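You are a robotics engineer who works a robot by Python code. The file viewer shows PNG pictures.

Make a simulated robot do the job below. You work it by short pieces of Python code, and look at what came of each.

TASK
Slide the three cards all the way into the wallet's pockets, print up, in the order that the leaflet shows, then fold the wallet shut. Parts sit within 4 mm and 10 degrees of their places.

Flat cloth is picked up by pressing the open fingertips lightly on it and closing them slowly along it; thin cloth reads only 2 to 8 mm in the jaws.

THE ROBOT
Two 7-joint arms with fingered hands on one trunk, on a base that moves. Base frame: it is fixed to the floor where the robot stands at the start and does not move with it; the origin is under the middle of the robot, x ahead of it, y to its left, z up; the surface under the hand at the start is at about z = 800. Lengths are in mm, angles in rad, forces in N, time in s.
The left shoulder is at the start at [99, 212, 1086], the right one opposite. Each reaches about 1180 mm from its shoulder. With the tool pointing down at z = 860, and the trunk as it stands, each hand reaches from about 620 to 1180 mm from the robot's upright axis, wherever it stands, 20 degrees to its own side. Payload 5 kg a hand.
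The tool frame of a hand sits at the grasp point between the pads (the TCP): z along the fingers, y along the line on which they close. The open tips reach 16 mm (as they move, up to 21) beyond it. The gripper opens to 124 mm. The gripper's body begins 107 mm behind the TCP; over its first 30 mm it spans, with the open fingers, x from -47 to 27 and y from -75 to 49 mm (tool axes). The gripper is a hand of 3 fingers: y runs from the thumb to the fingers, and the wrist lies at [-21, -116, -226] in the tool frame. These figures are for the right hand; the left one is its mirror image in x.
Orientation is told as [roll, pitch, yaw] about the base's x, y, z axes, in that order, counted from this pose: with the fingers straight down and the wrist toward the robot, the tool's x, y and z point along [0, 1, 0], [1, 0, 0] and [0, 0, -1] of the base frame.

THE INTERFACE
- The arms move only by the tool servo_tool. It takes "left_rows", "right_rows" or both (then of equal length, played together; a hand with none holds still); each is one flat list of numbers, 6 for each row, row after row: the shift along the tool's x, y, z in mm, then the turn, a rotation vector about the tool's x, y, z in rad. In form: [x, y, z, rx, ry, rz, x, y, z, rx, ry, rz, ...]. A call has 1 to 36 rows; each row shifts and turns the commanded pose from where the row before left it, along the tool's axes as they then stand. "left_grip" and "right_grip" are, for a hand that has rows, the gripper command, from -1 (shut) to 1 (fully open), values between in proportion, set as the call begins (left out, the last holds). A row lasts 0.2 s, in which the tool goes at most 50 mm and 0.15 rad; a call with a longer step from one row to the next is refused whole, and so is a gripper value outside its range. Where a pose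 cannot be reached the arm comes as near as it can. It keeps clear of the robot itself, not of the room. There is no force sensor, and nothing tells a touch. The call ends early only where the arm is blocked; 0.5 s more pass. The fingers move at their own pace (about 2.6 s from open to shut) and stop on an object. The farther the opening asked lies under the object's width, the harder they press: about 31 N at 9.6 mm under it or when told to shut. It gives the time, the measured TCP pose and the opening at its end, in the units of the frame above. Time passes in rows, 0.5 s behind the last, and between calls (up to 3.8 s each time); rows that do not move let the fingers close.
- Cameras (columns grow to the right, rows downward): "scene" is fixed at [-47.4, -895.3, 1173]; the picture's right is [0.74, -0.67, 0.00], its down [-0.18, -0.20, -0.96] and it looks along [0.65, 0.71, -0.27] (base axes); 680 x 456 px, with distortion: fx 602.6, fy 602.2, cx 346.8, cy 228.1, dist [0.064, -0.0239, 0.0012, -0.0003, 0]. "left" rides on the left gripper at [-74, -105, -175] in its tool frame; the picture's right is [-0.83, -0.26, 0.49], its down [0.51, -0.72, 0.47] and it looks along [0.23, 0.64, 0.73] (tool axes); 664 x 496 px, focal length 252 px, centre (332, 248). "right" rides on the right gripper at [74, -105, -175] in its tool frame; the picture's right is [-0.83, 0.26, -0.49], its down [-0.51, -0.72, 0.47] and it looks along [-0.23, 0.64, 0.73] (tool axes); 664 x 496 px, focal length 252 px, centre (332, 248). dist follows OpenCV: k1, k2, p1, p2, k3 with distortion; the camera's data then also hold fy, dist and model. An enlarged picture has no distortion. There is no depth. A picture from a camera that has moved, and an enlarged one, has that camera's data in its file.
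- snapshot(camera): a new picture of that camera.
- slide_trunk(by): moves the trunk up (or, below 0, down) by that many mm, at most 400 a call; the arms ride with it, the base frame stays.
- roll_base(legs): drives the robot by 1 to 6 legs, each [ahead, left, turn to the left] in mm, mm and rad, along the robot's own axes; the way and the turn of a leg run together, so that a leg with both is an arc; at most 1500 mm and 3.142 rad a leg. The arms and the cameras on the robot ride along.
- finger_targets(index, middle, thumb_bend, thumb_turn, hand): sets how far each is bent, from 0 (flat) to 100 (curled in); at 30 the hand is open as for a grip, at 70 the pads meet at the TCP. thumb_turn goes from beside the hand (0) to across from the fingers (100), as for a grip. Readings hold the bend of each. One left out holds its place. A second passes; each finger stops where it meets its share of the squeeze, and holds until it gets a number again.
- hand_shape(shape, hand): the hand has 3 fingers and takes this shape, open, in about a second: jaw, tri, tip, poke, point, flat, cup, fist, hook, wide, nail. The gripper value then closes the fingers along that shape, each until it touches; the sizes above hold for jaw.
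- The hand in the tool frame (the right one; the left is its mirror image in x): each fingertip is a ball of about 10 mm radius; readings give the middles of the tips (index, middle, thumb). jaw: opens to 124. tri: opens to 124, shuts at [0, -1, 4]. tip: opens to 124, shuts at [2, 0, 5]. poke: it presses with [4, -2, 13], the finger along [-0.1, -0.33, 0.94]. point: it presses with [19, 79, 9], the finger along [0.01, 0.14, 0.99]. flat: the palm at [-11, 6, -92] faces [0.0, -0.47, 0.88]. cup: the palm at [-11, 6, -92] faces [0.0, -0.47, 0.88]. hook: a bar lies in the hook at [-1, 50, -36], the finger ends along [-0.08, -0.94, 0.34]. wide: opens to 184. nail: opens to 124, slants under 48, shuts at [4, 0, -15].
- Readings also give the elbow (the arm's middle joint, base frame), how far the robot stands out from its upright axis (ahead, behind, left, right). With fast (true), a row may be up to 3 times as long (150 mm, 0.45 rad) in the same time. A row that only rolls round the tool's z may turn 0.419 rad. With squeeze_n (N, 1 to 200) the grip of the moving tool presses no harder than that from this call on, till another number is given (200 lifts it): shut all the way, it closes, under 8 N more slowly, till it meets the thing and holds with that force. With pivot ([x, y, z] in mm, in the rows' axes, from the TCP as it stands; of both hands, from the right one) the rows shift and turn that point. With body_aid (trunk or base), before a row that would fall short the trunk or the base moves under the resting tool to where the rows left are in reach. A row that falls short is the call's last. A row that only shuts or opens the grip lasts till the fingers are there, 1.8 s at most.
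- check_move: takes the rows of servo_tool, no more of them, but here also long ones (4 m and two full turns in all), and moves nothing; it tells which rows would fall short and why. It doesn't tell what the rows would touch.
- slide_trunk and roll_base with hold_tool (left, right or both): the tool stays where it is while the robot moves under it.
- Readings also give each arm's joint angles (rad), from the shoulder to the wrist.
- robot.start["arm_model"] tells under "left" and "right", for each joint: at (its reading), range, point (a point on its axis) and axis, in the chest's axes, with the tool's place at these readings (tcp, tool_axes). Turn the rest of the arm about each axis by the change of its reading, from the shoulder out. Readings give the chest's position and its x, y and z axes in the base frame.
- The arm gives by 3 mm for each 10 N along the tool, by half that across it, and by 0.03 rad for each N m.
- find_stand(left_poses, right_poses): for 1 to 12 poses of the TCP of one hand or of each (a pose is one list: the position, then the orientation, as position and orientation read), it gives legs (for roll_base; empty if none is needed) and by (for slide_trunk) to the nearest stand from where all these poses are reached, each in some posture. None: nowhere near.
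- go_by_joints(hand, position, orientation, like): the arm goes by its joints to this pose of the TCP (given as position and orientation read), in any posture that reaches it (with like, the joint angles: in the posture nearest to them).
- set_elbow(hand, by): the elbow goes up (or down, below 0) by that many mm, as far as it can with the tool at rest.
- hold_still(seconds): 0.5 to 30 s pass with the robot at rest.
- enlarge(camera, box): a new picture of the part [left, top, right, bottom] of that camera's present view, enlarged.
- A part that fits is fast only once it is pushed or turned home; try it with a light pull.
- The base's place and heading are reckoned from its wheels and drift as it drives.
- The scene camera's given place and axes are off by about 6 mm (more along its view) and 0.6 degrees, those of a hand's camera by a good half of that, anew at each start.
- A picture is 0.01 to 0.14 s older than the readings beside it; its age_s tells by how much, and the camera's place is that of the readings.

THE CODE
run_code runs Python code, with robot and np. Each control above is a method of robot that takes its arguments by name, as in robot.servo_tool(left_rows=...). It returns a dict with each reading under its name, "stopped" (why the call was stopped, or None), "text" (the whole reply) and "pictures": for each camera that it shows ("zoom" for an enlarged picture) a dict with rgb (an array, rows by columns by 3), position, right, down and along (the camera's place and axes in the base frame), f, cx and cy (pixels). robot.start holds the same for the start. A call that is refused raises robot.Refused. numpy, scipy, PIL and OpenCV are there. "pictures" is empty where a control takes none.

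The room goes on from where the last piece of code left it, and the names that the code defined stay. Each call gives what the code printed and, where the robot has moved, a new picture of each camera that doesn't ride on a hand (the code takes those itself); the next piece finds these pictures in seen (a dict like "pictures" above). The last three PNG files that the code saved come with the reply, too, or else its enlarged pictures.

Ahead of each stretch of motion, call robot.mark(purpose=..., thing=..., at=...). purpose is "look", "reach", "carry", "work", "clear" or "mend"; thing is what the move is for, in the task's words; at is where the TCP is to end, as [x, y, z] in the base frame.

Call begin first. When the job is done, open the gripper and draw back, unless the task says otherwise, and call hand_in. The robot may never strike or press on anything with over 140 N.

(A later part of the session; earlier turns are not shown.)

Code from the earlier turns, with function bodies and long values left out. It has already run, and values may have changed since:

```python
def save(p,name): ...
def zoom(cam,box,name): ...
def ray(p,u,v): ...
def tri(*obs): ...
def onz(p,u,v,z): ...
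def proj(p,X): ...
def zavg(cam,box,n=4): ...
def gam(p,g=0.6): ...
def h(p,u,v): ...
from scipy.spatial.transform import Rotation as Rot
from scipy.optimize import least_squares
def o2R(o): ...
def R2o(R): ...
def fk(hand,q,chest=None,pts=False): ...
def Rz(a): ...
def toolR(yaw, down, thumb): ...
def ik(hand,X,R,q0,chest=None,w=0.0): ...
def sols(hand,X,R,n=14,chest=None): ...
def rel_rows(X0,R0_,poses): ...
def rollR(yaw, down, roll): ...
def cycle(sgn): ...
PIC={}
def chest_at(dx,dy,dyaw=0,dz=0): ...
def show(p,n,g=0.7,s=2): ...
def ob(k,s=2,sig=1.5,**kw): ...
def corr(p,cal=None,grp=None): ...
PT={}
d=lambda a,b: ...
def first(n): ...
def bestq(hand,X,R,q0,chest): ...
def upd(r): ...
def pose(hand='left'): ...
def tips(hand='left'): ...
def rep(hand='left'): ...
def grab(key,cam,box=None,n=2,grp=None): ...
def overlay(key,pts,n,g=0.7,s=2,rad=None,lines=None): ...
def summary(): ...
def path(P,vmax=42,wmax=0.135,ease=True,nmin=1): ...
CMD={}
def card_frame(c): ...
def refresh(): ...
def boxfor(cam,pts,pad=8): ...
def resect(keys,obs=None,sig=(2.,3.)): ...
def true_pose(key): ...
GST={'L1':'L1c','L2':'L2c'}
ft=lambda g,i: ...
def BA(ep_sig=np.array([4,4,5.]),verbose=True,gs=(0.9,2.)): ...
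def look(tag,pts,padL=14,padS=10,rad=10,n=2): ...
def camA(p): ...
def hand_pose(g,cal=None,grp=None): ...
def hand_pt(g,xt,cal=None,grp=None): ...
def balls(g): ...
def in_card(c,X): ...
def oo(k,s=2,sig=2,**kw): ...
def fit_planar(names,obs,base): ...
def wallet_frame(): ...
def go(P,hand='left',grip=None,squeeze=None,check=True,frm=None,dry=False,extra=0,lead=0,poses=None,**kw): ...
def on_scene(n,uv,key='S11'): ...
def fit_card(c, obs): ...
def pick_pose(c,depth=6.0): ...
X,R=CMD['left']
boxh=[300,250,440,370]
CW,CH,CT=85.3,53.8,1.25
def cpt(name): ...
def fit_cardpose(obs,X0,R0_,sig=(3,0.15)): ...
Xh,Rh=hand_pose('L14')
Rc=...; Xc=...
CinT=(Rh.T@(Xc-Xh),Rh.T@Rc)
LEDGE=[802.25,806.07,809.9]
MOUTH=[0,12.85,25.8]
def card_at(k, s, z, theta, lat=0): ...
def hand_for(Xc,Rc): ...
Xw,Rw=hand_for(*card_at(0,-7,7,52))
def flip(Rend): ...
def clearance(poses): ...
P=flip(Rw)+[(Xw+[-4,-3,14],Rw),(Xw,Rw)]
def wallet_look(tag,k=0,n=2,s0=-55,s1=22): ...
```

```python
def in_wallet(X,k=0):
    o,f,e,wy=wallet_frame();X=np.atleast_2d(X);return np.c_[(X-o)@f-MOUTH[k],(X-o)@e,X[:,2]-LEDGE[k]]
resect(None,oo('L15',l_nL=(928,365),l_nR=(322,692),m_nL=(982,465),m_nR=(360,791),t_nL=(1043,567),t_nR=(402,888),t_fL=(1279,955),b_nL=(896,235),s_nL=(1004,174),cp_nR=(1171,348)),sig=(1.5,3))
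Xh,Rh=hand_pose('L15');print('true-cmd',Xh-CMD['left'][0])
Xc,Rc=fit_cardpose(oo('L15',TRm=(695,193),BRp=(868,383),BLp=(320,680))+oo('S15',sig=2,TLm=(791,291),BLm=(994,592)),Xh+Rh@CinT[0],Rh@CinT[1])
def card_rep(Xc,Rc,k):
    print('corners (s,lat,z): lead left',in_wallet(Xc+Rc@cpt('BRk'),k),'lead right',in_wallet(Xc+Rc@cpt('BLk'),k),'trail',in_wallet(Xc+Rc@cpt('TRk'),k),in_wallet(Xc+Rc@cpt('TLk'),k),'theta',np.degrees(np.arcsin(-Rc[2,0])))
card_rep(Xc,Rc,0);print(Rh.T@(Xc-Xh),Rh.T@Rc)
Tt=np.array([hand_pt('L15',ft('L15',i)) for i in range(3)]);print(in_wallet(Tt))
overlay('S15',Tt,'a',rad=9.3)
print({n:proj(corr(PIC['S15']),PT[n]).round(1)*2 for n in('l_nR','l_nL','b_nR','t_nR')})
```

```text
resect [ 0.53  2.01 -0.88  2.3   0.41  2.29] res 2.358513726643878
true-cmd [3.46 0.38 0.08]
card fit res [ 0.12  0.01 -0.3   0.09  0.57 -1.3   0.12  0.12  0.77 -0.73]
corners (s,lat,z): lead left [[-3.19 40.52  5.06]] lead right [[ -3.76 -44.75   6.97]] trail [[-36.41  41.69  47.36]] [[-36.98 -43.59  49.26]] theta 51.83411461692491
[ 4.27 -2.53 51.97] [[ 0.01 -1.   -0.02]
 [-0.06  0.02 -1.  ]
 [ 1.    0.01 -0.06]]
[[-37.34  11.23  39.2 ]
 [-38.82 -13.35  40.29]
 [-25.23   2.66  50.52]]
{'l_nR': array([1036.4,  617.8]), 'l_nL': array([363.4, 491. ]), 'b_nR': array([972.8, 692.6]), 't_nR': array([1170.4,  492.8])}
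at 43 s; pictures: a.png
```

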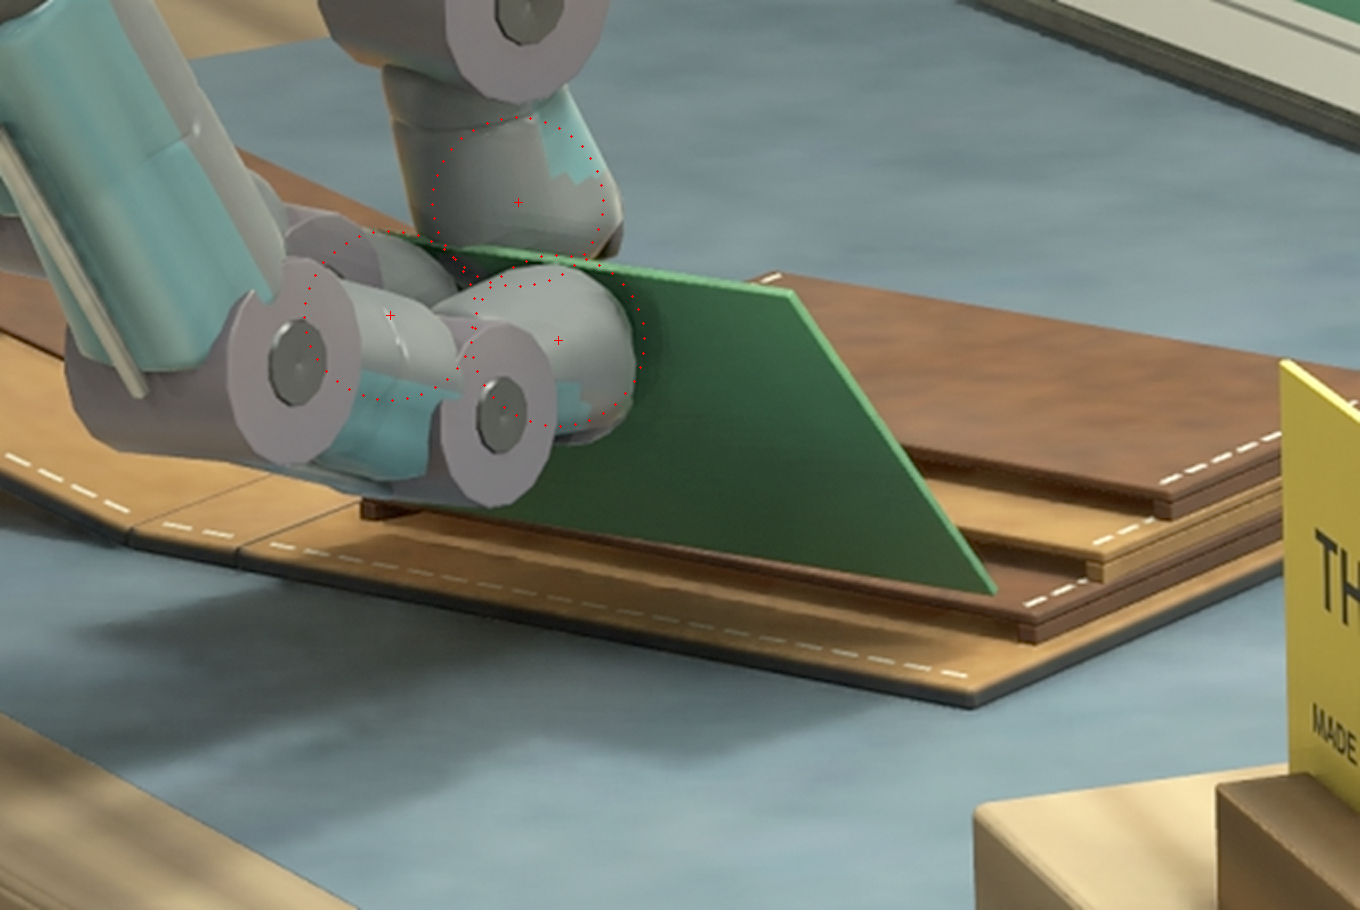

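```python
def on_lat(key,u,v,lat,k=0):
    o,f,e,wy=wallet_frame();c,dd=ray(corr(PIC[key]),u/2,v/2);t=(lat-(c-o)@e)/(dd@e);return in_wallet(c+t*dd,k)[0]
print('DIP',on_lat('S15',502,413,-23.5),'PIP',on_lat('S15',298,362,-25),'ball',on_lat('S15',552,350,-13.4),'nail',on_lat('S15',590,442,-17))
def tool_on_x(key,g,u,v,x):
    X,R=hand_pose(g);c,dd=ray(corr(PIC[key]),u/2,v/2);c=R.T@(c-X);dd=R.T@dd;return c+dd*(x-c[0])/dd[0]
print('shut: DIP',tool_on_x('S15','L15',502,413,26.5),'PIP',tool_on_x('S15','L15',298,362,28),'ball',tool_on_x('S15','L15',552,350,16))
print('S13: DIP',tool_on_x('S13','L13',875,212,-19),'PIP',tool_on_x('S13','L13',960,8,-20))
print('S12 (24 open): DIP',tool_on_x('S12','L12',1089,121,-19),'ball',tool_on_x('S12','L12',920,283,-8.6))
print('S1t (open): DIP',tool_on_x('S1t','L1',1150,453,-11),'PIP',tool_on_x('S1t','L1',1095,244,-12),'ball',tool_on_x('S1t','L1',1144,568,-0.7))
```

```text
DIP [-61.13 -23.5   39.2 ] PIP [-95.41 -25.    53.54] ball [-40.03 -13.4   39.54] nail [-38.58 -17.    29.29]
shut: DIP [26.5  26.15 -7.85] PIP [ 28.    45.72 -38.64] ball [16.    8.71  3.9 ]
S13: DIP [-19.    17.38 -12.04] PIP [-20.    29.28 -39.49]
S12 (24 open): DIP [-19.    30.74 -10.97] ball [-8.6  19.76  4.86]
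S1t (open): DIP [-11.    67.8  -14.59] PIP [-12.    60.79 -44.3 ] ball [-0.7  71.15  2.74]
at 43 s; pictures: none, as the robot has not moved
```

```python
def delta_cmd(Xc,Rc,Xd,Rd,hand='left'):
    Q=Rd@Rc.T;X,R=CMD[hand];return Xd+Q@(X-Xc),Q@R
CinT=(Rh.T@(Xc-Xh),Rh.T@Rc)
P1=delta_cmd(Xc,Rc,*card_at(0,-3,2.5,52.5));P2=delta_cmd(Xc,Rc,*card_at(0,-1.5,0.0,52.5))
robot.mark(purpose='carry',thing='the green card',at=[float(v) for v in P2[0]])
r=go(None,poses=[P1,P2],extra=1)
wallet_look('16',s0=-40,s1=30)
show(PIC['L16'],'a');show(PIC['S16'],'b')
```

```text
3 rows; err [ 0.27 -0.96  0.33] rot mrad [ 0.43 -0.64  3.96]
position [588.4, 109.9, 844.6]; orientation [-0.03, 0.602, -2.854]; width 0.0; fingertips [[-8.5, 7.1, 5.3], [16.1, 7.4, 3.8], [-0.1, -9.4, 3.0]]; bend [70.0, 70.0, 71.0, 100.0]; joint angles [2.019, 0.625, -1.248, 1.335, 1.398, -1.789, -2.169]; elbow [202.4, 315.3, 1026.9]; t 43.8 [923.0, 297.0, 556.0, 669.0] [-213.6, -151.4, 1099.5] [-295.2, -150.5, 0.007]
at 44 s; pictures: scene, a.png, b.png
```

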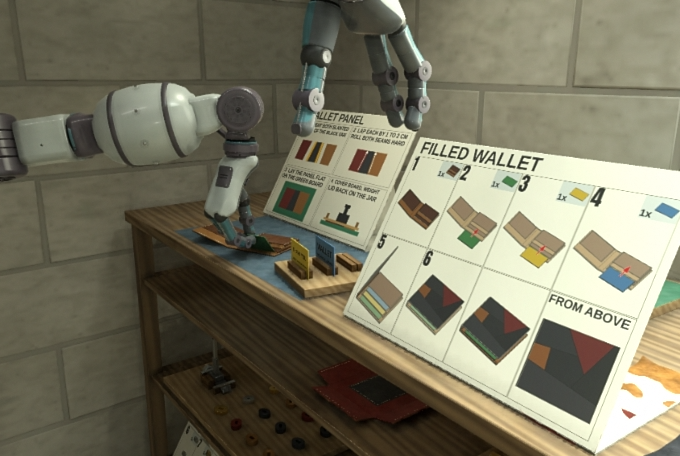

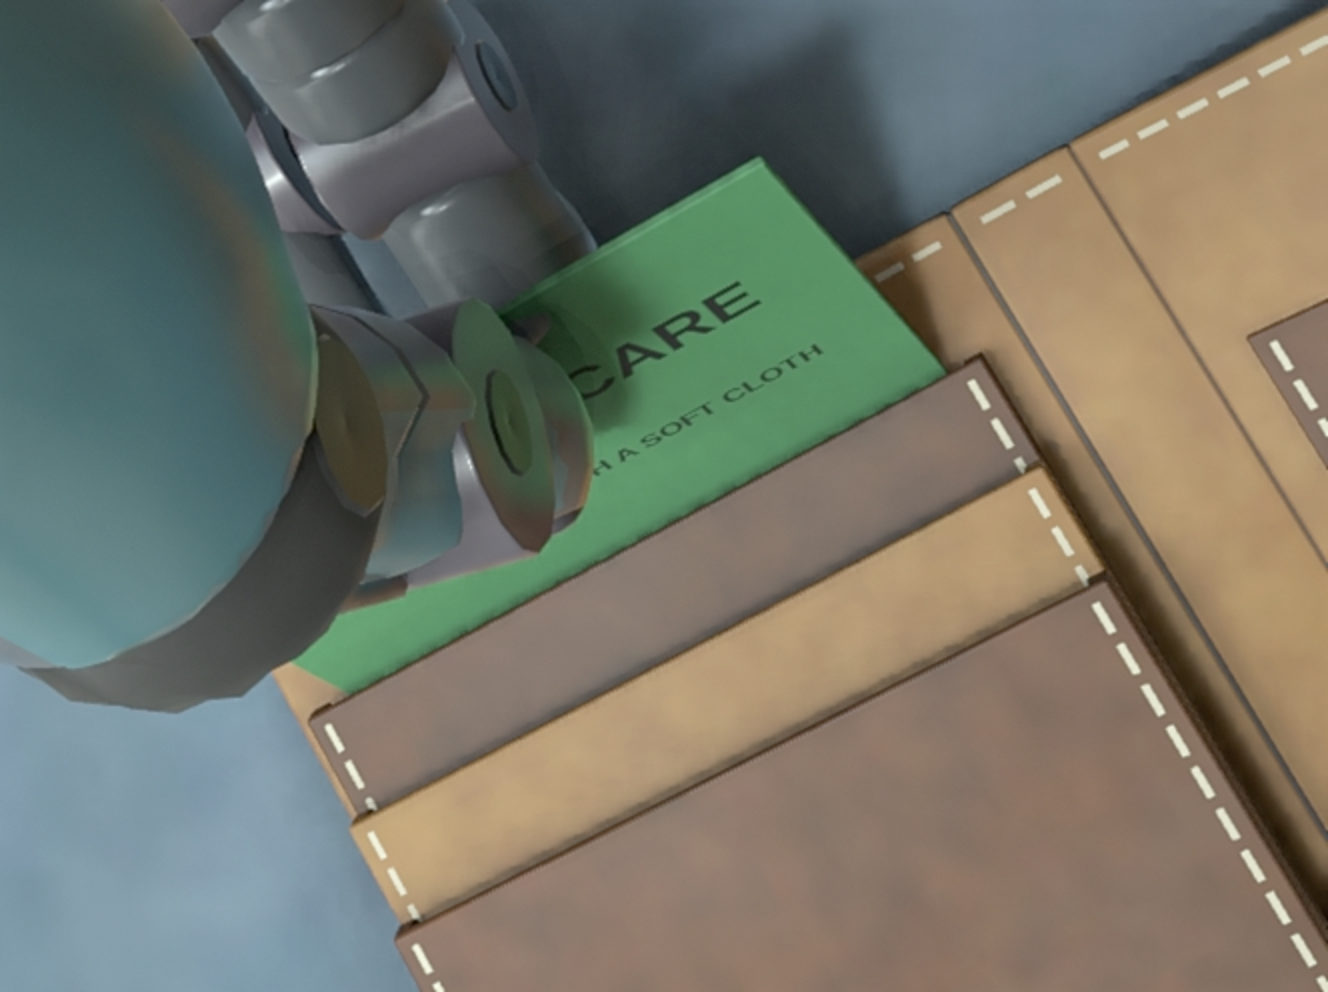

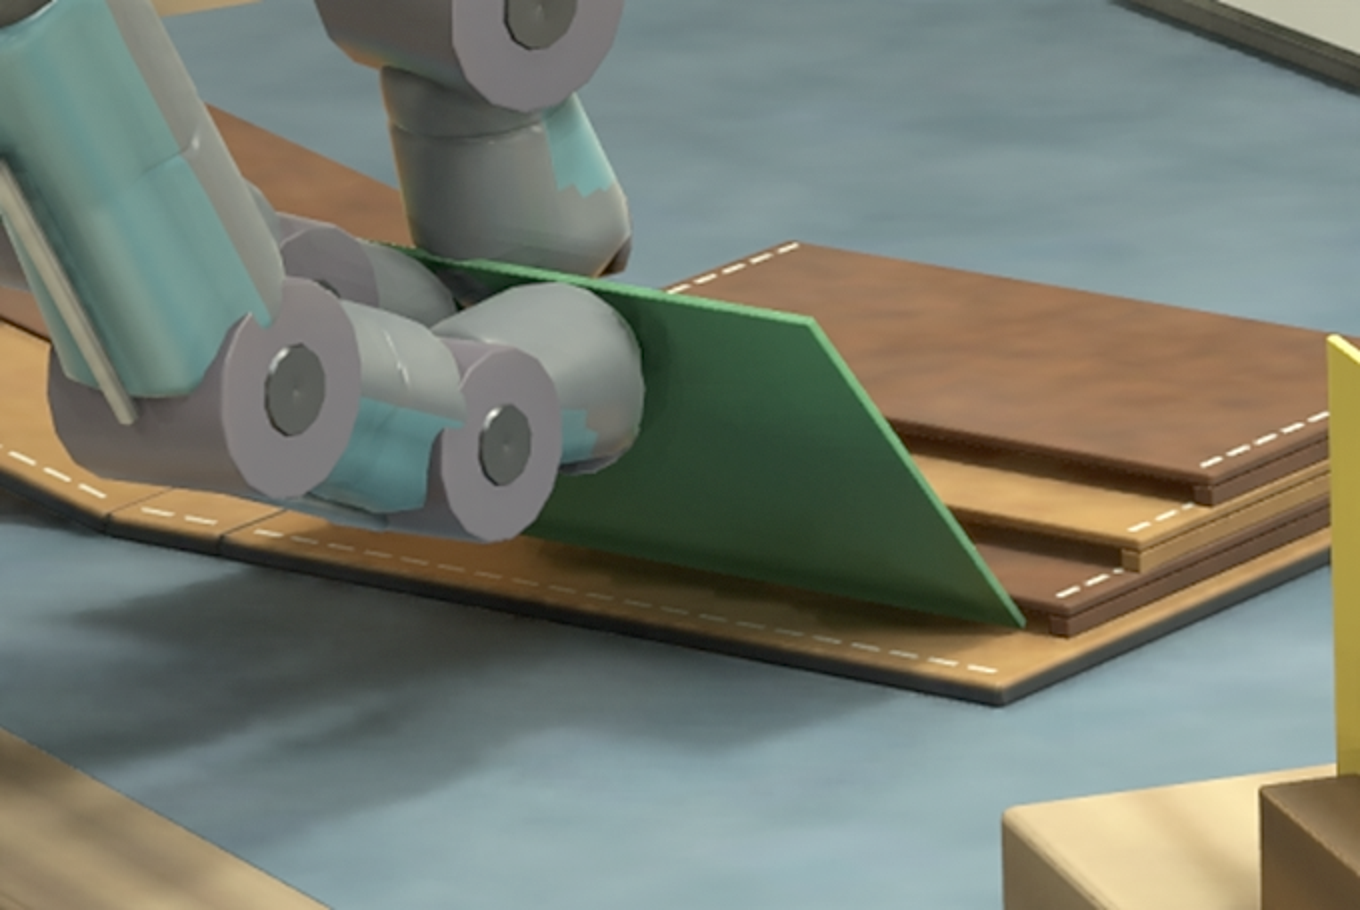

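```python
def fit_cardpose(obs,X0,R0_,sig=(3,0.15),lines=()):
    def mk(x): return X0+x[:3],Rot.from_rotvec(x[3:]).as_matrix()@R0_
    def f(x):
        X,R=mk(x);r=[(proj(corr(PIC[k]),X+R@cpt(n))-[u,v])/s for k,n,u,v,s in obs]
        for k,n1,n2,u,v in lines:
            p=corr(PIC[k]);a=proj(p,X+R@cpt(n1));b=proj(p,X+R@cpt(n2));t=(b-a)/np.linalg.norm(b-a);w=np.array([u/2,v/2])-a;r.append([t[0]*w[1]-t[1]*w[0]])
        return np.r_[np.concatenate(r),x[:3]/sig[0],x[3:]/sig[1]]
    s=least_squares(f,np.zeros(6));print('card fit res',s.fun[:-6]);return mk(s.x)
resect(None,oo('L16',l_nL=(981,354),l_nR=(309,716),m_nL=(1042,464),m_nR=(351,825),t_nL=(1107,577),t_nR=(395,933),b_nL=(948,211),s_nL=(1068,145),cp_nR=(1248,335)),sig=(1.5,3))
Xh,Rh=hand_pose('L16');print('true-cmd',Xh-CMD['left'][0])
Xc,Rc=fit_cardpose(oo('L16',TRm=(761,157))+oo('S16',sig=2,TLm=(811,319),BLm=(1023,626)),Xh+Rh@CinT[0],Rh@CinT[1],lines=[('L16','TRp','BRp',946,371),('L16','TLp','BLp',347,694),('L16','TLp','BLp',293,662),('L16','TRk','TLk',530,285),('S16','BLk','BRk',530,535)])
card_rep(Xc,Rc,0);print(Rh.T@(Xc-Xh),Rh.T@Rc)
print({n:proj(corr(PIC['S16']),PT[n]).round(1)*2 for n in('l_nR','b_nR','t_nR')})
```

```text
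resect [ 1.27  0.94  0.44  2.12 -1.18  0.49] res 2.280158983997694
true-cmd [ 2.92  0.81 -0.17]
card fit res [-0.04  0.47  0.14  0.2   0.65 -1.2  -0.35  1.63  0.05 -0.27  0.43]
corners (s,lat,z): lead left [[-0.48 43.15  0.71]] lead right [[ -0.63 -42.15   0.84]] trail [[-34.63  43.27  42.27]] [[-34.78 -42.03  42.4 ]] theta 50.591239914662715
[ 4.59 -3.8  51.91] [[ 0.02 -1.   -0.02]
 [-0.08  0.02 -1.  ]
 [ 1.    0.02 -0.08]]
{'l_nR': array([1068.2,  608.2]), 'b_nR': array([1000.8,  687.6]), 't_nR': array([1210.4,  475.4])}
at 44 s; pictures: none, as the robot has not moved
```

```python
def corner_zoom(k,name,half=11):
    o,f,e,wy=wallet_frame();P=o+f*(MOUTH[k]-3)-e*42;P[2]=LEDGE[k]+2
    b=boxfor('scene',[P],half);b[1]+=3;b[3]-=3
    p=grab('Sz','scene',b,3,grp='S');show(p,name,0.55,1);return p
corner_zoom(0,'a')
```

```text
at 44 s; pictures: a.png
```

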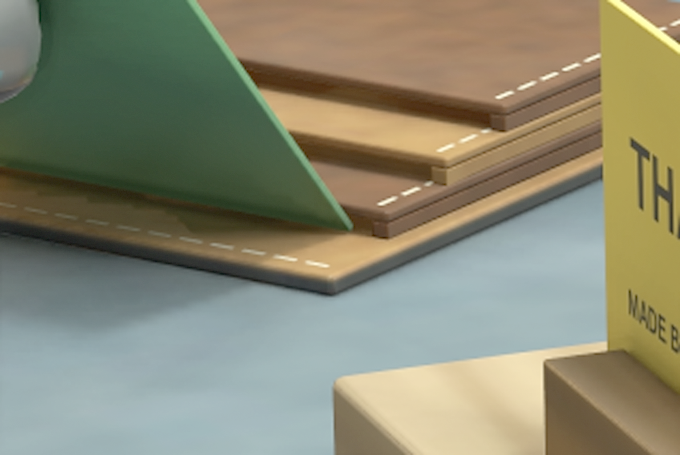

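```python
def set_err(g):
    global ERR
    Xh,Rh=hand_pose(g);X,R=CMD['left'];ERR=(Xh-X,Rh@R.T);print('err',ERR[0],1000*Rot.from_matrix(ERR[1]).as_rotvec())
def ball_pose(k,s,z,pitch,yb,lat=0.,zb=4.8):
    o,f,e,wy=wallet_frame();P=o+f*(MOUTH[k]+s)+e*lat;P[2]=LEDGE[k]+z
    R=rollR(wy,pitch,-180);return P-R@np.array([3.7,yb,zb])-ERR[0],ERR[1].T@R
set_err('L16');print(in_wallet([hand_pt('L16',ft('L16',i)) for i in range(3)]))
P=ball_pose(0,-48.0,28.6,58,19.3,0.8);print(P[0]-CMD['left'][0])
robot.mark(purpose='work',thing='the green card (lay it down into the lowest pocket)',at=[float(v) for v in P[0]])
r=go([P],grip=20/62-1,lead=1,nmin=3)
wallet_look('17',s0=-55,s1=28)
show(PIC['L17'],'a');show(PIC['S17'],'b')
```

```text
err [ 2.92  0.81 -0.17] [ 3.14 -1.36  4.76]
[[-35.41  12.98  33.69]
 [-36.69 -11.63  34.09]
 [-23.2    4.18  44.72]]
[-1.55 -0.22  1.04]
4 rows; err [0.71 0.36 0.18] rot mrad [-1.47  1.89  2.24]
position [587.3, 111.0, 845.5]; orientation [0.004, 0.554, -2.829]; width 20.4; fingertips [[-8.0, 19.2, 5.4], [15.3, 18.9, 5.4], [-0.2, -21.4, 2.7]]; bend [64.0, 64.0, 63.0, 100.0]; joint angles [2.016, 0.62, -1.229, 1.304, 1.44, -1.803, -2.182]; elbow [199.7, 314.2, 1027.6]; t 45.9 [931.0, 297.0, 555.0, 669.0] [-213.5, -151.5, 1099.5] [-295.2, -150.5, 0.007]
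at 46 s; pictures: scene, a.png, b.png
```

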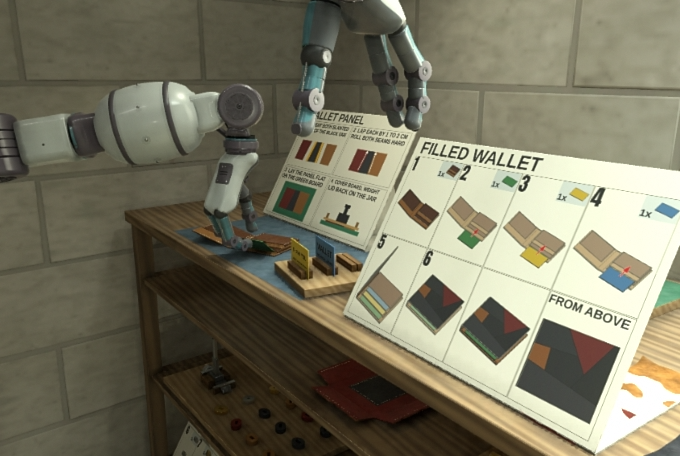

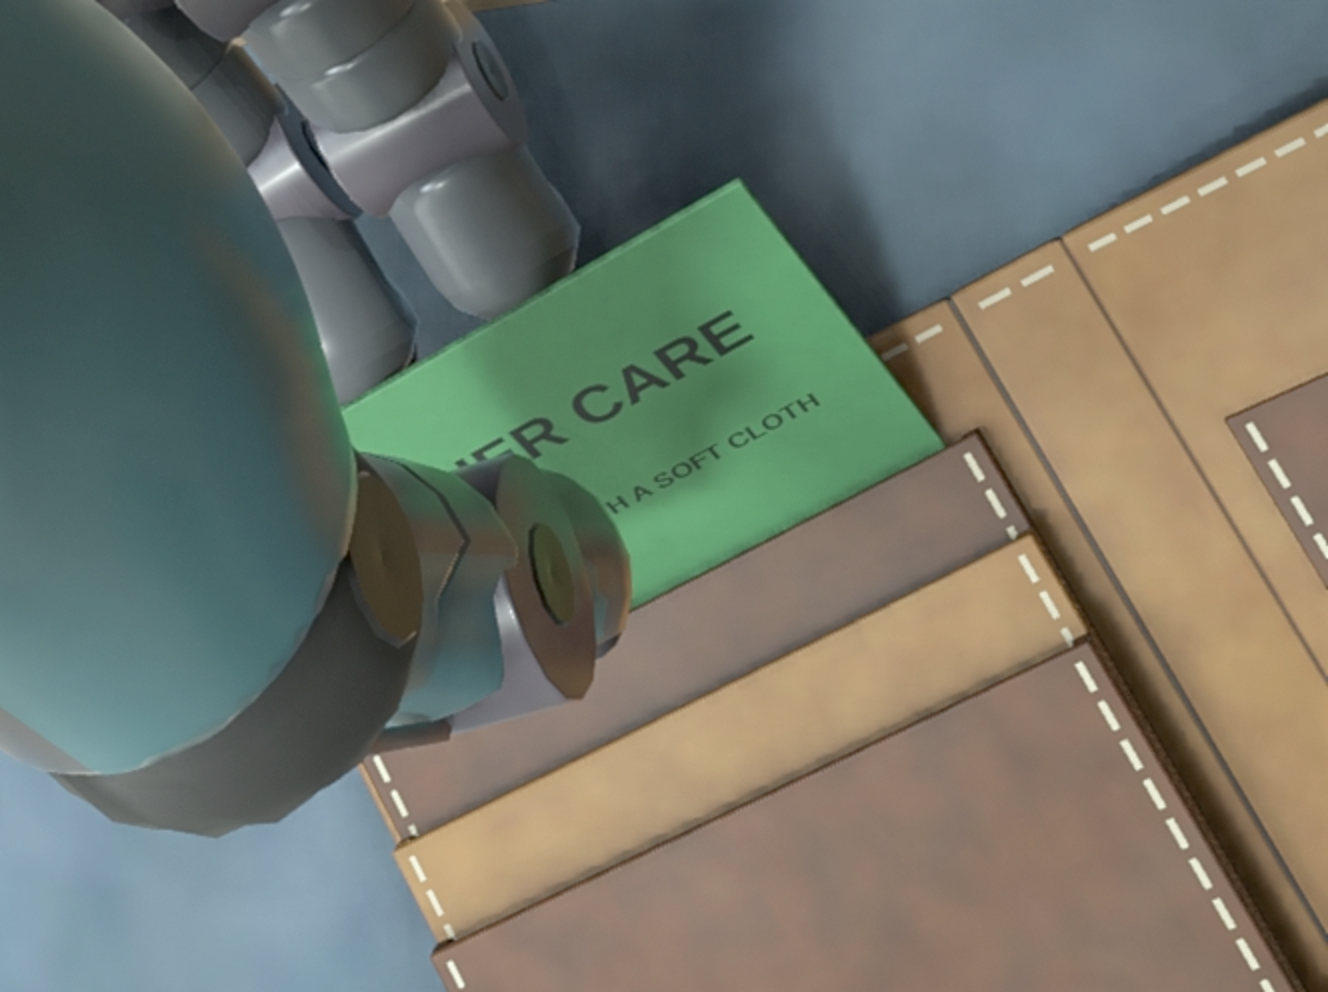

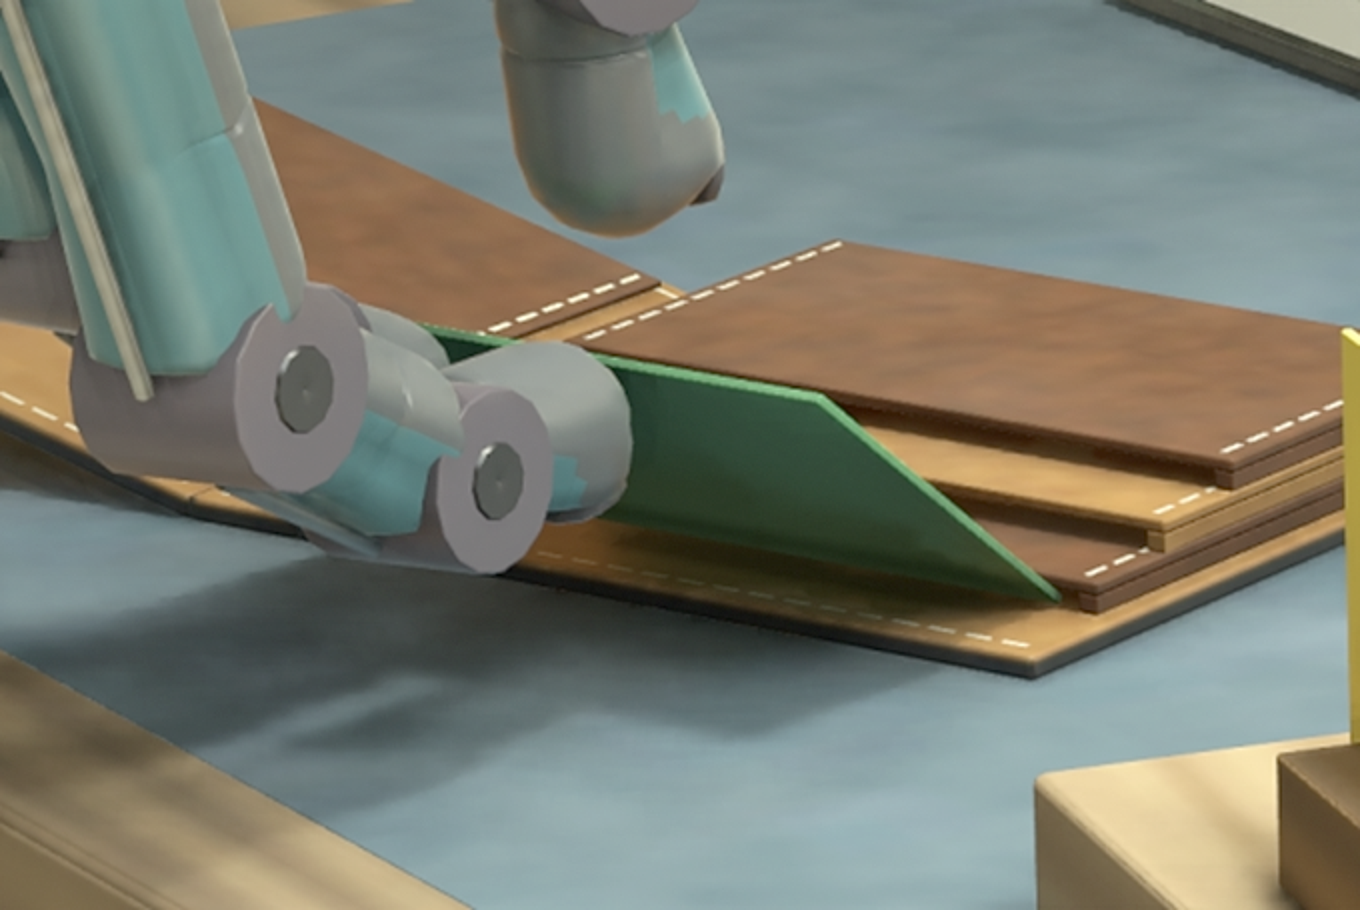

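```python
resect(None,oo('L17',l_nL=(978,429),m_nL=(1031,533),m_nR=(393,849),t_nL=(1088,641),t_nR=(431,954),b_nL=(949,297),s_nL=(1061,238),cp_nR=(1226,417)),sig=(1.5,3))
set_err('L17')
Xc,Rc=fit_cardpose(oo('L17',TRm=(739,180))+oo('S17',sig=2,TLm=(821,397),BLm=(1058,599)),*card_at(0,0,0,38),lines=[('L17','TRp','BRp',945,447),('L17','TRk','TLk',345,405),('S17','BLk','BRk',610,521),('S17','TLp','TRp',430,325)])
card_rep(Xc,Rc,0);Tt=np.array([hand_pt('L17',ft('L17',i)) for i in range(3)]);print(in_wallet(Tt))
print('ball',on_lat('S17',546,432,-11.5),'DIP',on_lat('S17',498,481,-21.5))
overlay('S17',Tt,'a',rad=9.3);overlay('L17',Tt,'b',rad=9.3)
```

```text
resect [ 1.17  1.1   0.19  2.16 -0.87  0.35] res 1.7562863076402948
err [ 2.67  0.91 -0.4 ] [-0.42  0.48  4.25]
card fit res [ 0.29 -0.26 -0.15  0.3   1.16  0.11  0.58 -0.59  0.24 -0.8 ]
corners (s,lat,z): lead left [[ 0.19 43.29  0.43]] lead right [[  0.62 -42.01   0.58]] trail [[-41.55  43.14  34.38]] [[-41.12 -42.16  34.54]] theta 39.12841771536331
[[-47.84  12.63  27.92]
 [-47.6  -10.67  28.15]
 [-14.78   4.88  51.66]]
ball [-49.54 -11.5   28.76] DIP [-69.84 -21.5   30.03]
at 46 s; pictures: a.png, b.png
```

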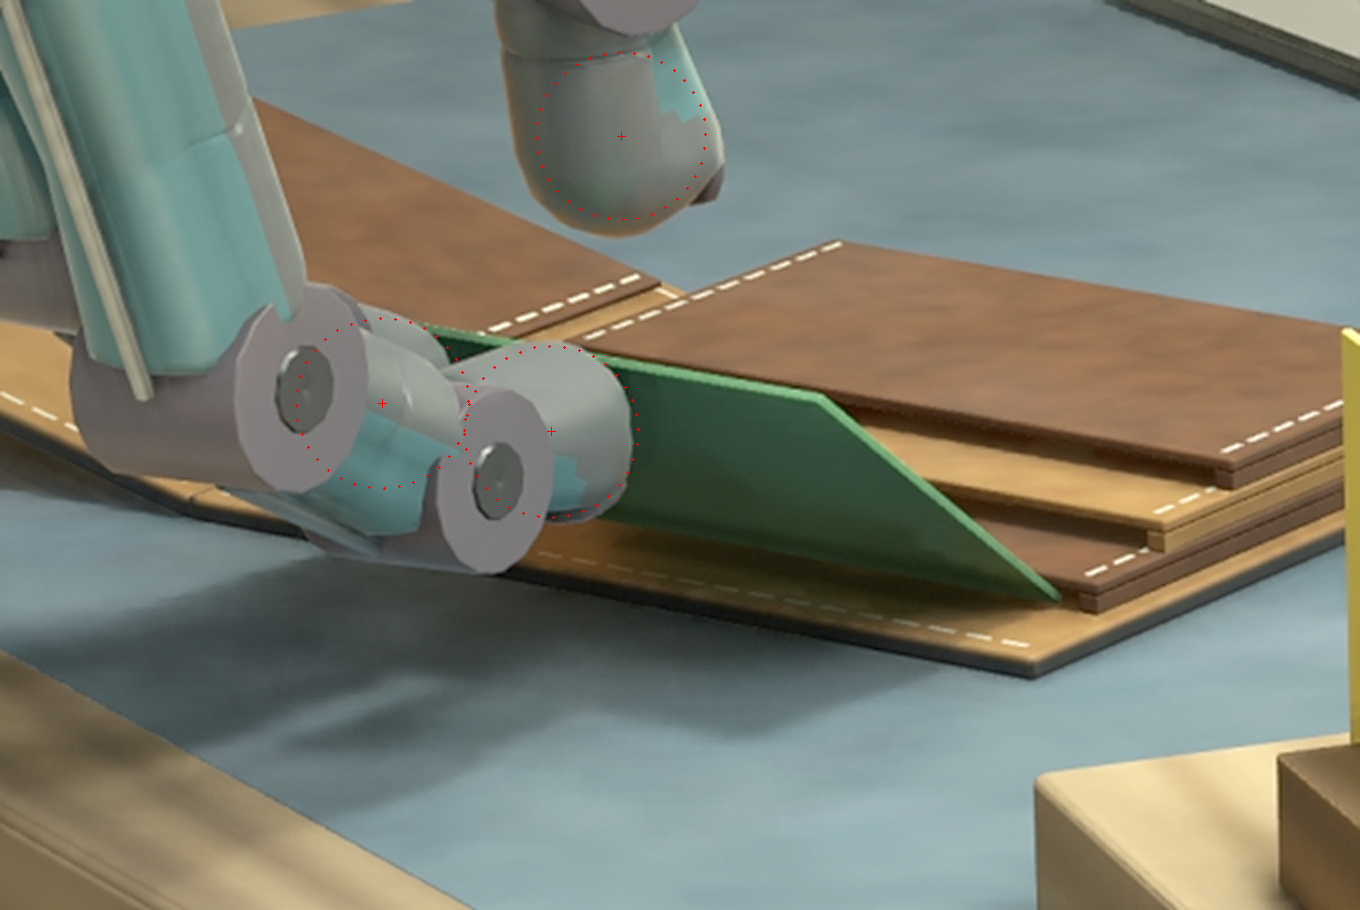

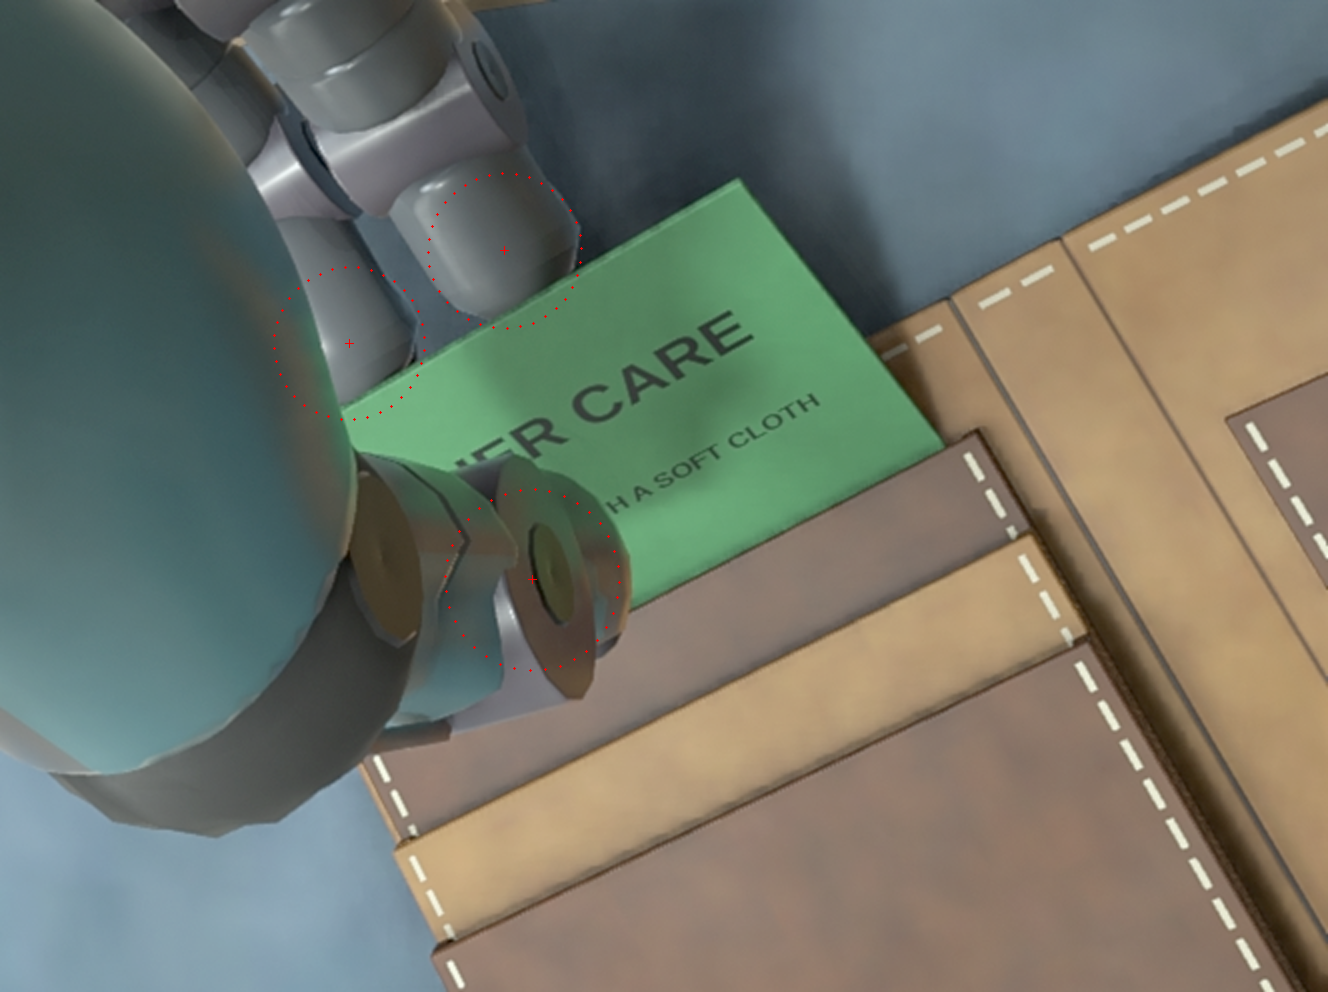

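```python
Ps=[ball_pose(0,s,z,p,19.0,0.6,5.3) for s,z,p in [(-50.3,25.6,59.5),(-52.5,22.1,61),(-54.3,18,62),(-55.4,13.8,63),(-55.8,11.3,63),(-55.7,9.6,63)]]
r=go(None,poses=Ps)
wallet_look('18',s0=-62,s1=28)
show(PIC['L18'],'a');show(PIC['S18'],'b')
```

```text
6 rows; err [0.37 0.2  0.6 ] rot mrad [-3.65  1.79  2.48]
position [580.6, 108.4, 826.2]; orientation [0.003, 0.469, -2.829]; width 20.4; fingertips [[-8.0, 19.2, 5.4], [16.5, 20.5, 4.9], [-0.2, -21.4, 2.7]]; bend [64.0, 64.0, 63.0, 100.0]; joint angles [1.998, 0.597, -1.225, 1.246, 1.48, -1.838, -2.204]; elbow [207.4, 303.2, 1015.2]; t 47.4 [948.0, 297.0, 545.0, 669.0] [-213.5, -151.5, 1099.5] [-295.2, -150.5, 0.007]
at 47 s; pictures: scene, a.png, b.png
```

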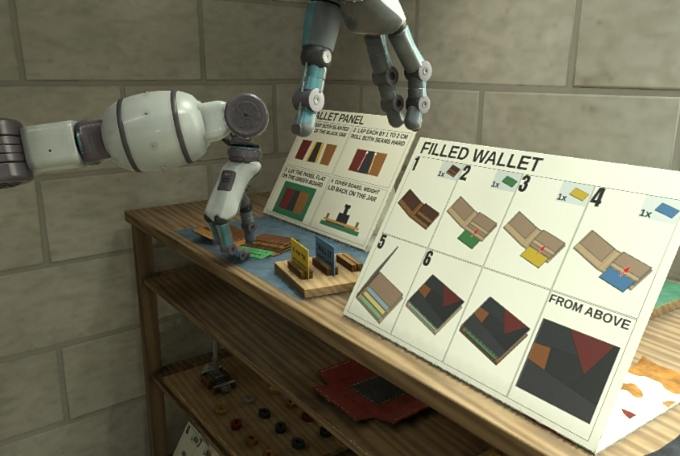

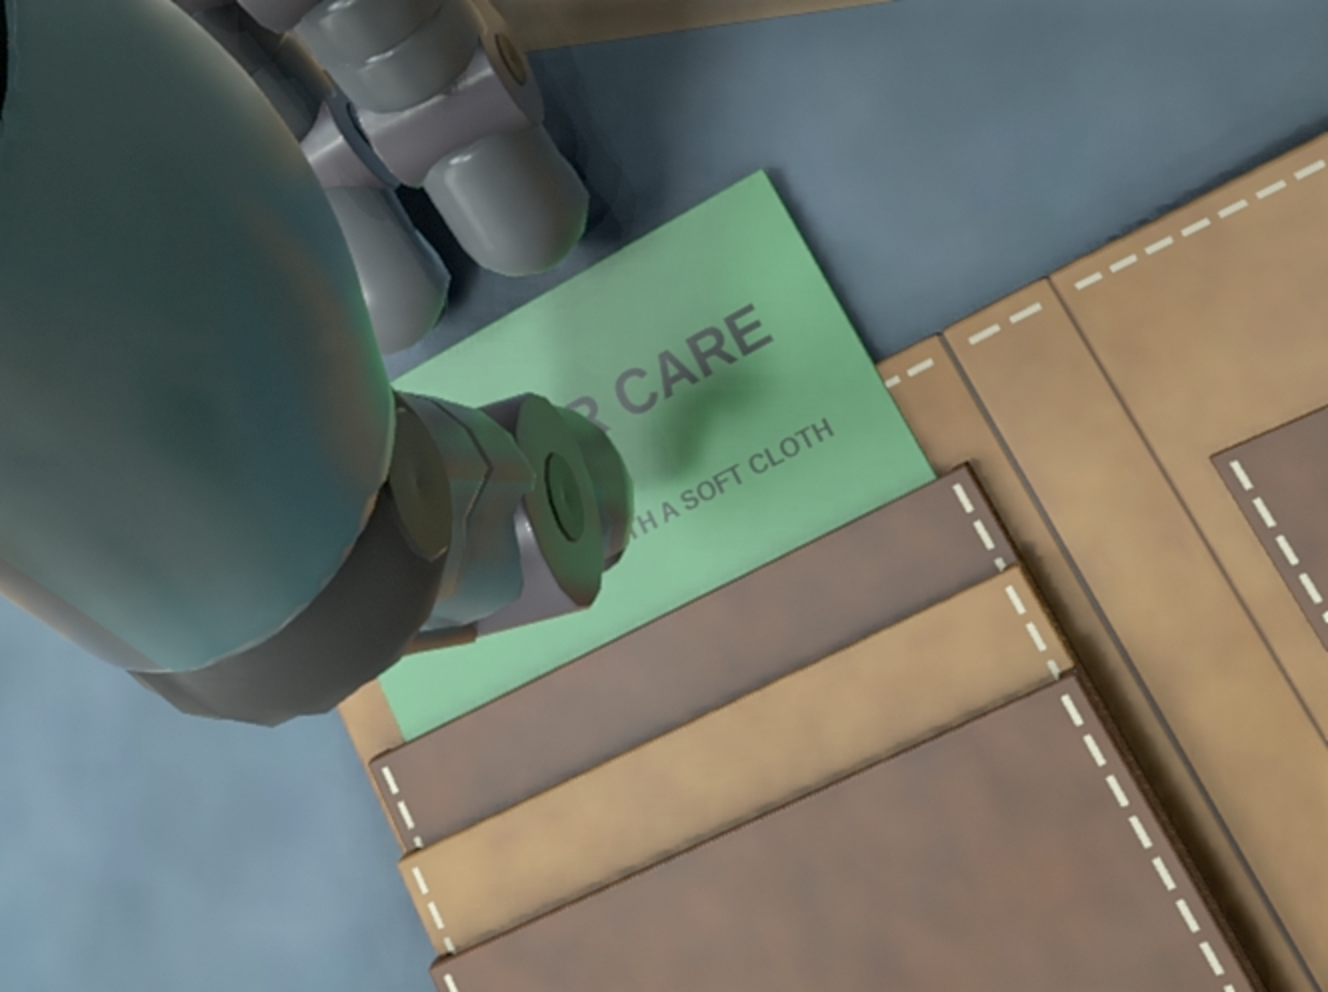

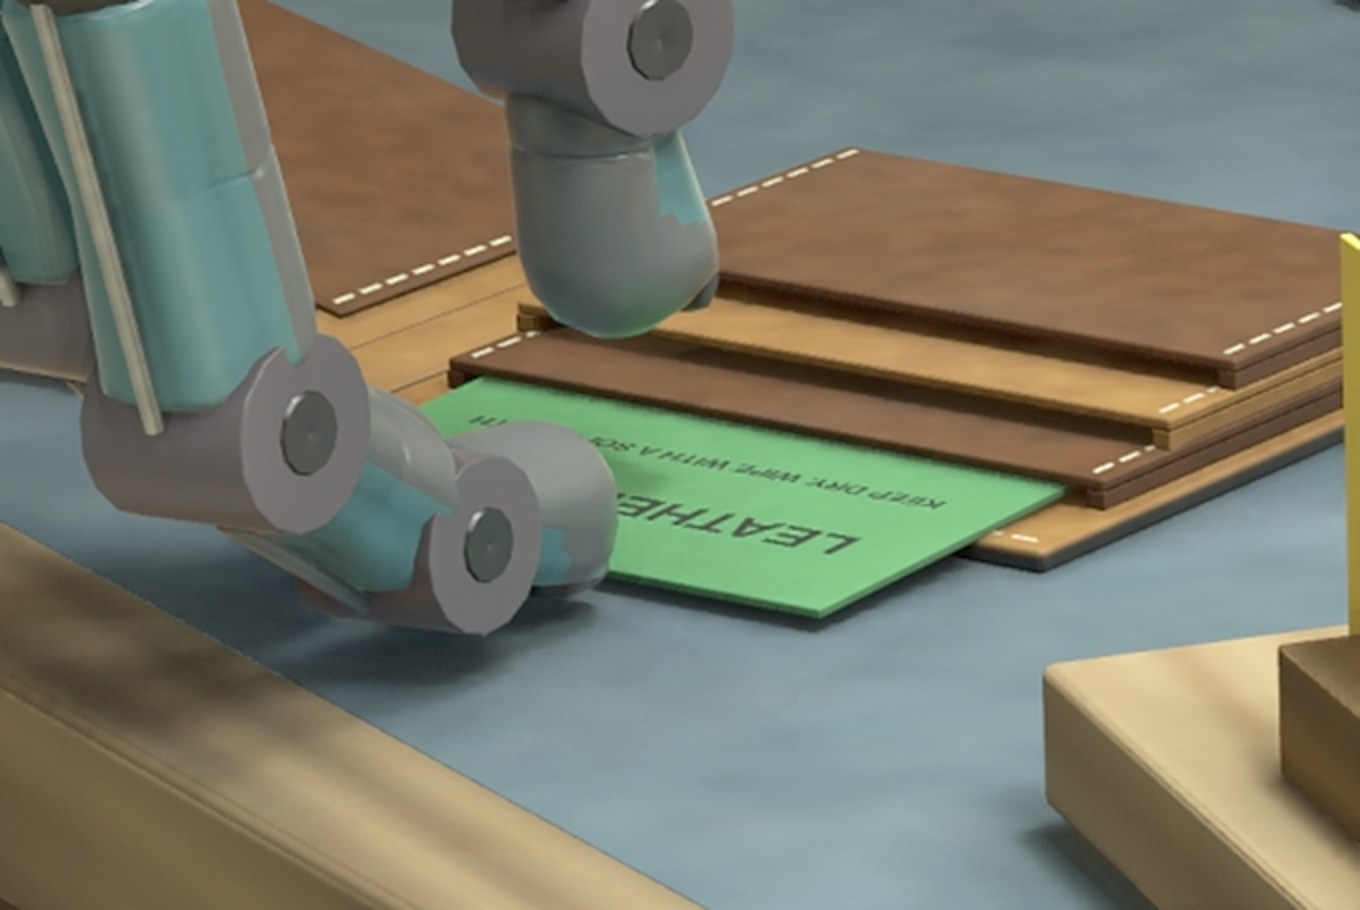

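```python
resect(None,oo('L18',l_nL=(968,463),l_nR=(369,761),m_nL=(1019,563),m_nR=(398,859),t_nL=(1076,670),t_nR=(429,967),b_nL=(941,333),s_nL=(1049,276),cp_nR=(1211,457)),sig=(1.5,3))
set_err('L18')
Xc,Rc=fit_cardpose(oo('L18',TRp=(764,170))+oo('S18',sig=2,TLp=(820,611)),*card_at(0,7,0.5,-1),lines=[('L18','TRp','BRp',936,478),('L18','TRp','TLp',395,381),('L18','TLp','BLp',405,739),('S18','TLp','TRp',612,572),('S18','TRp','BRp',478,379),('S18','TLp','BLp',1060,487)])
card_rep(Xc,Rc,0);Tt=np.array([hand_pt('L18',ft('L18',i)) for i in range(3)]);print(in_wallet(Tt))
grab('Sz','scene',boxfor('scene',[Tt[1]-[0,0,4]],12),3,grp='S');overlay('Sz',Tt[:2],'a',rad=9.2,g=0.55)
print({n:proj(corr(PIC['S18']),PT[n]).round(1)*2 for n in('l_nR','b_nR','t_nR')})
```

```text
resect [ 0.66  0.47 -0.6   3.04  0.5   0.58] res 2.0279529416957303
err [ 2.79  0.55 -0.18] [-1.56  2.73  4.54]
card fit res [ 0.42 -0.2   0.39  0.27  0.27 -0.45 -0.28 -0.34 -0.04 -0.09]
corners (s,lat,z): lead left [[ 7.81 43.29  1.61]] lead right [[  8.16 -42.01   1.84]] trail [[-45.91  43.06  -1.28]] [[-45.56 -42.24  -1.05]] theta -3.0760851947517662
[[-55.86  11.92   9.68]
 [-57.24 -12.58   9.55]
 [-20.86   4.14  30.43]]
{'l_nR': array([1104.6,  483.2]), 'b_nR': array([1043. ,  555.8]), 't_nR': array([1234.8,  361.8])}
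at 47 s; pictures: a.png
```

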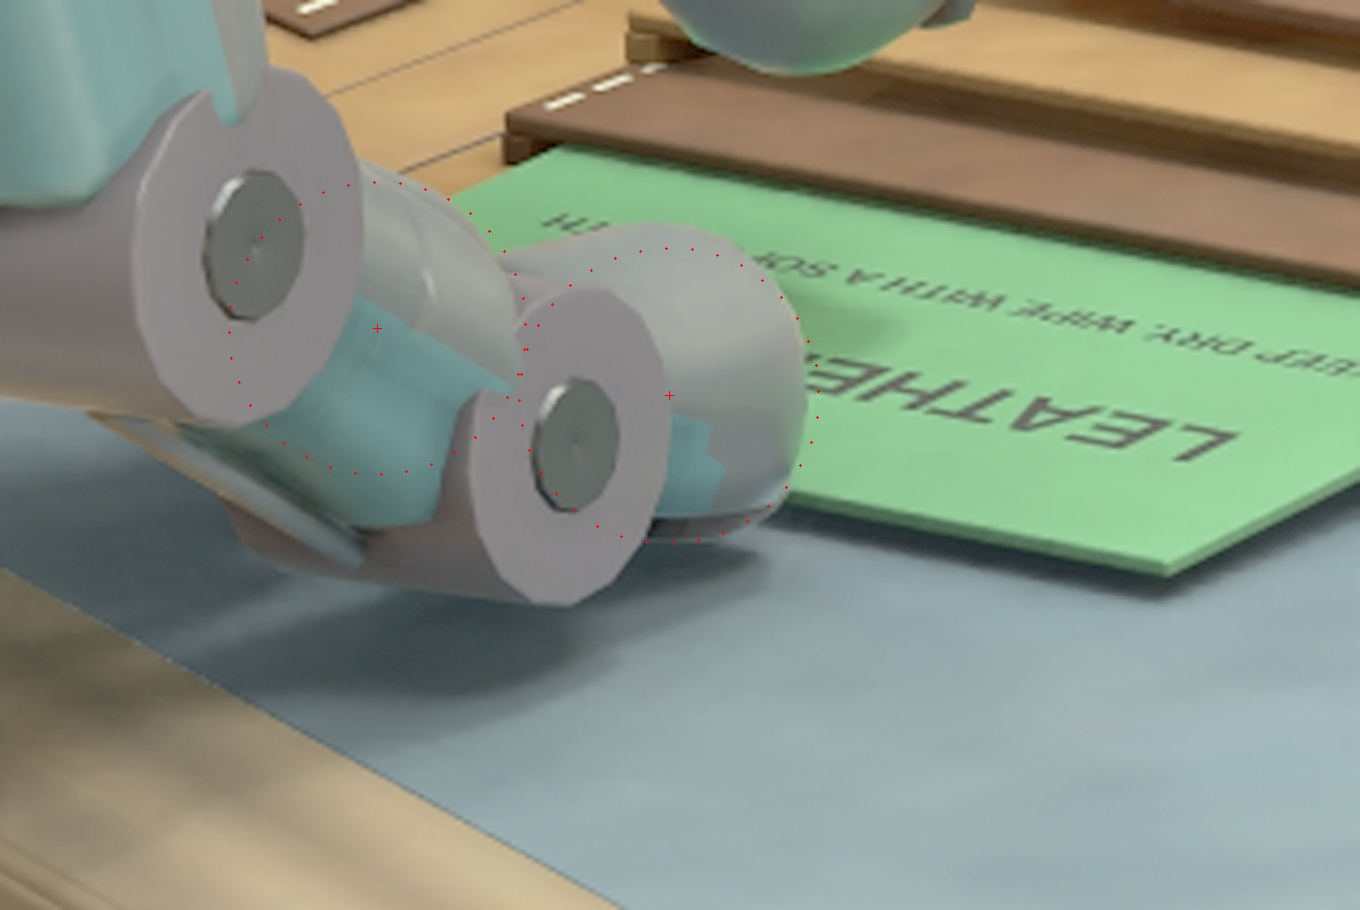

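```python
Ps=[ball_pose(0,s,z,63,19.7,0.5,5.1) for s,z in [(-55,8.2),(-52,7.9),(-47,7.9),(-41,8.0),(-35,8.3),(-30,8.7),(-27,8.9)]]
robot.mark(purpose='work',thing='the green card (slide it into the lowest pocket)',at=[float(v) for v in Ps[-1][0]])
r=go(None,poses=Ps)
wallet_look('19',s0=-40,s1=45)
show(PIC['L19'],'a');show(PIC['S19'],'b')
```

```text
7 rows; err [ 0.67 -1.91  1.18] rot mrad [-4.79  4.04  2.77]
position [608.8, 115.6, 826.0]; orientation [0.003, 0.469, -2.829]; width 20.2; fingertips [[-8.0, 19.2, 5.4], [16.0, 19.0, 4.9], [-0.2, -21.4, 2.7]]; bend [64.0, 64.0, 63.0, 100.0]; joint angles [2.016, 0.548, -1.229, 1.121, 1.457, -1.836, -2.281]; elbow [217.0, 284.8, 1020.7]; t 49.2 [975.0, 297.0, 523.0, 669.0] [-213.4, -151.6, 1099.5] [-295.1, -150.5, 0.007]
at 49 s; pictures: scene, a.png, b.png
```

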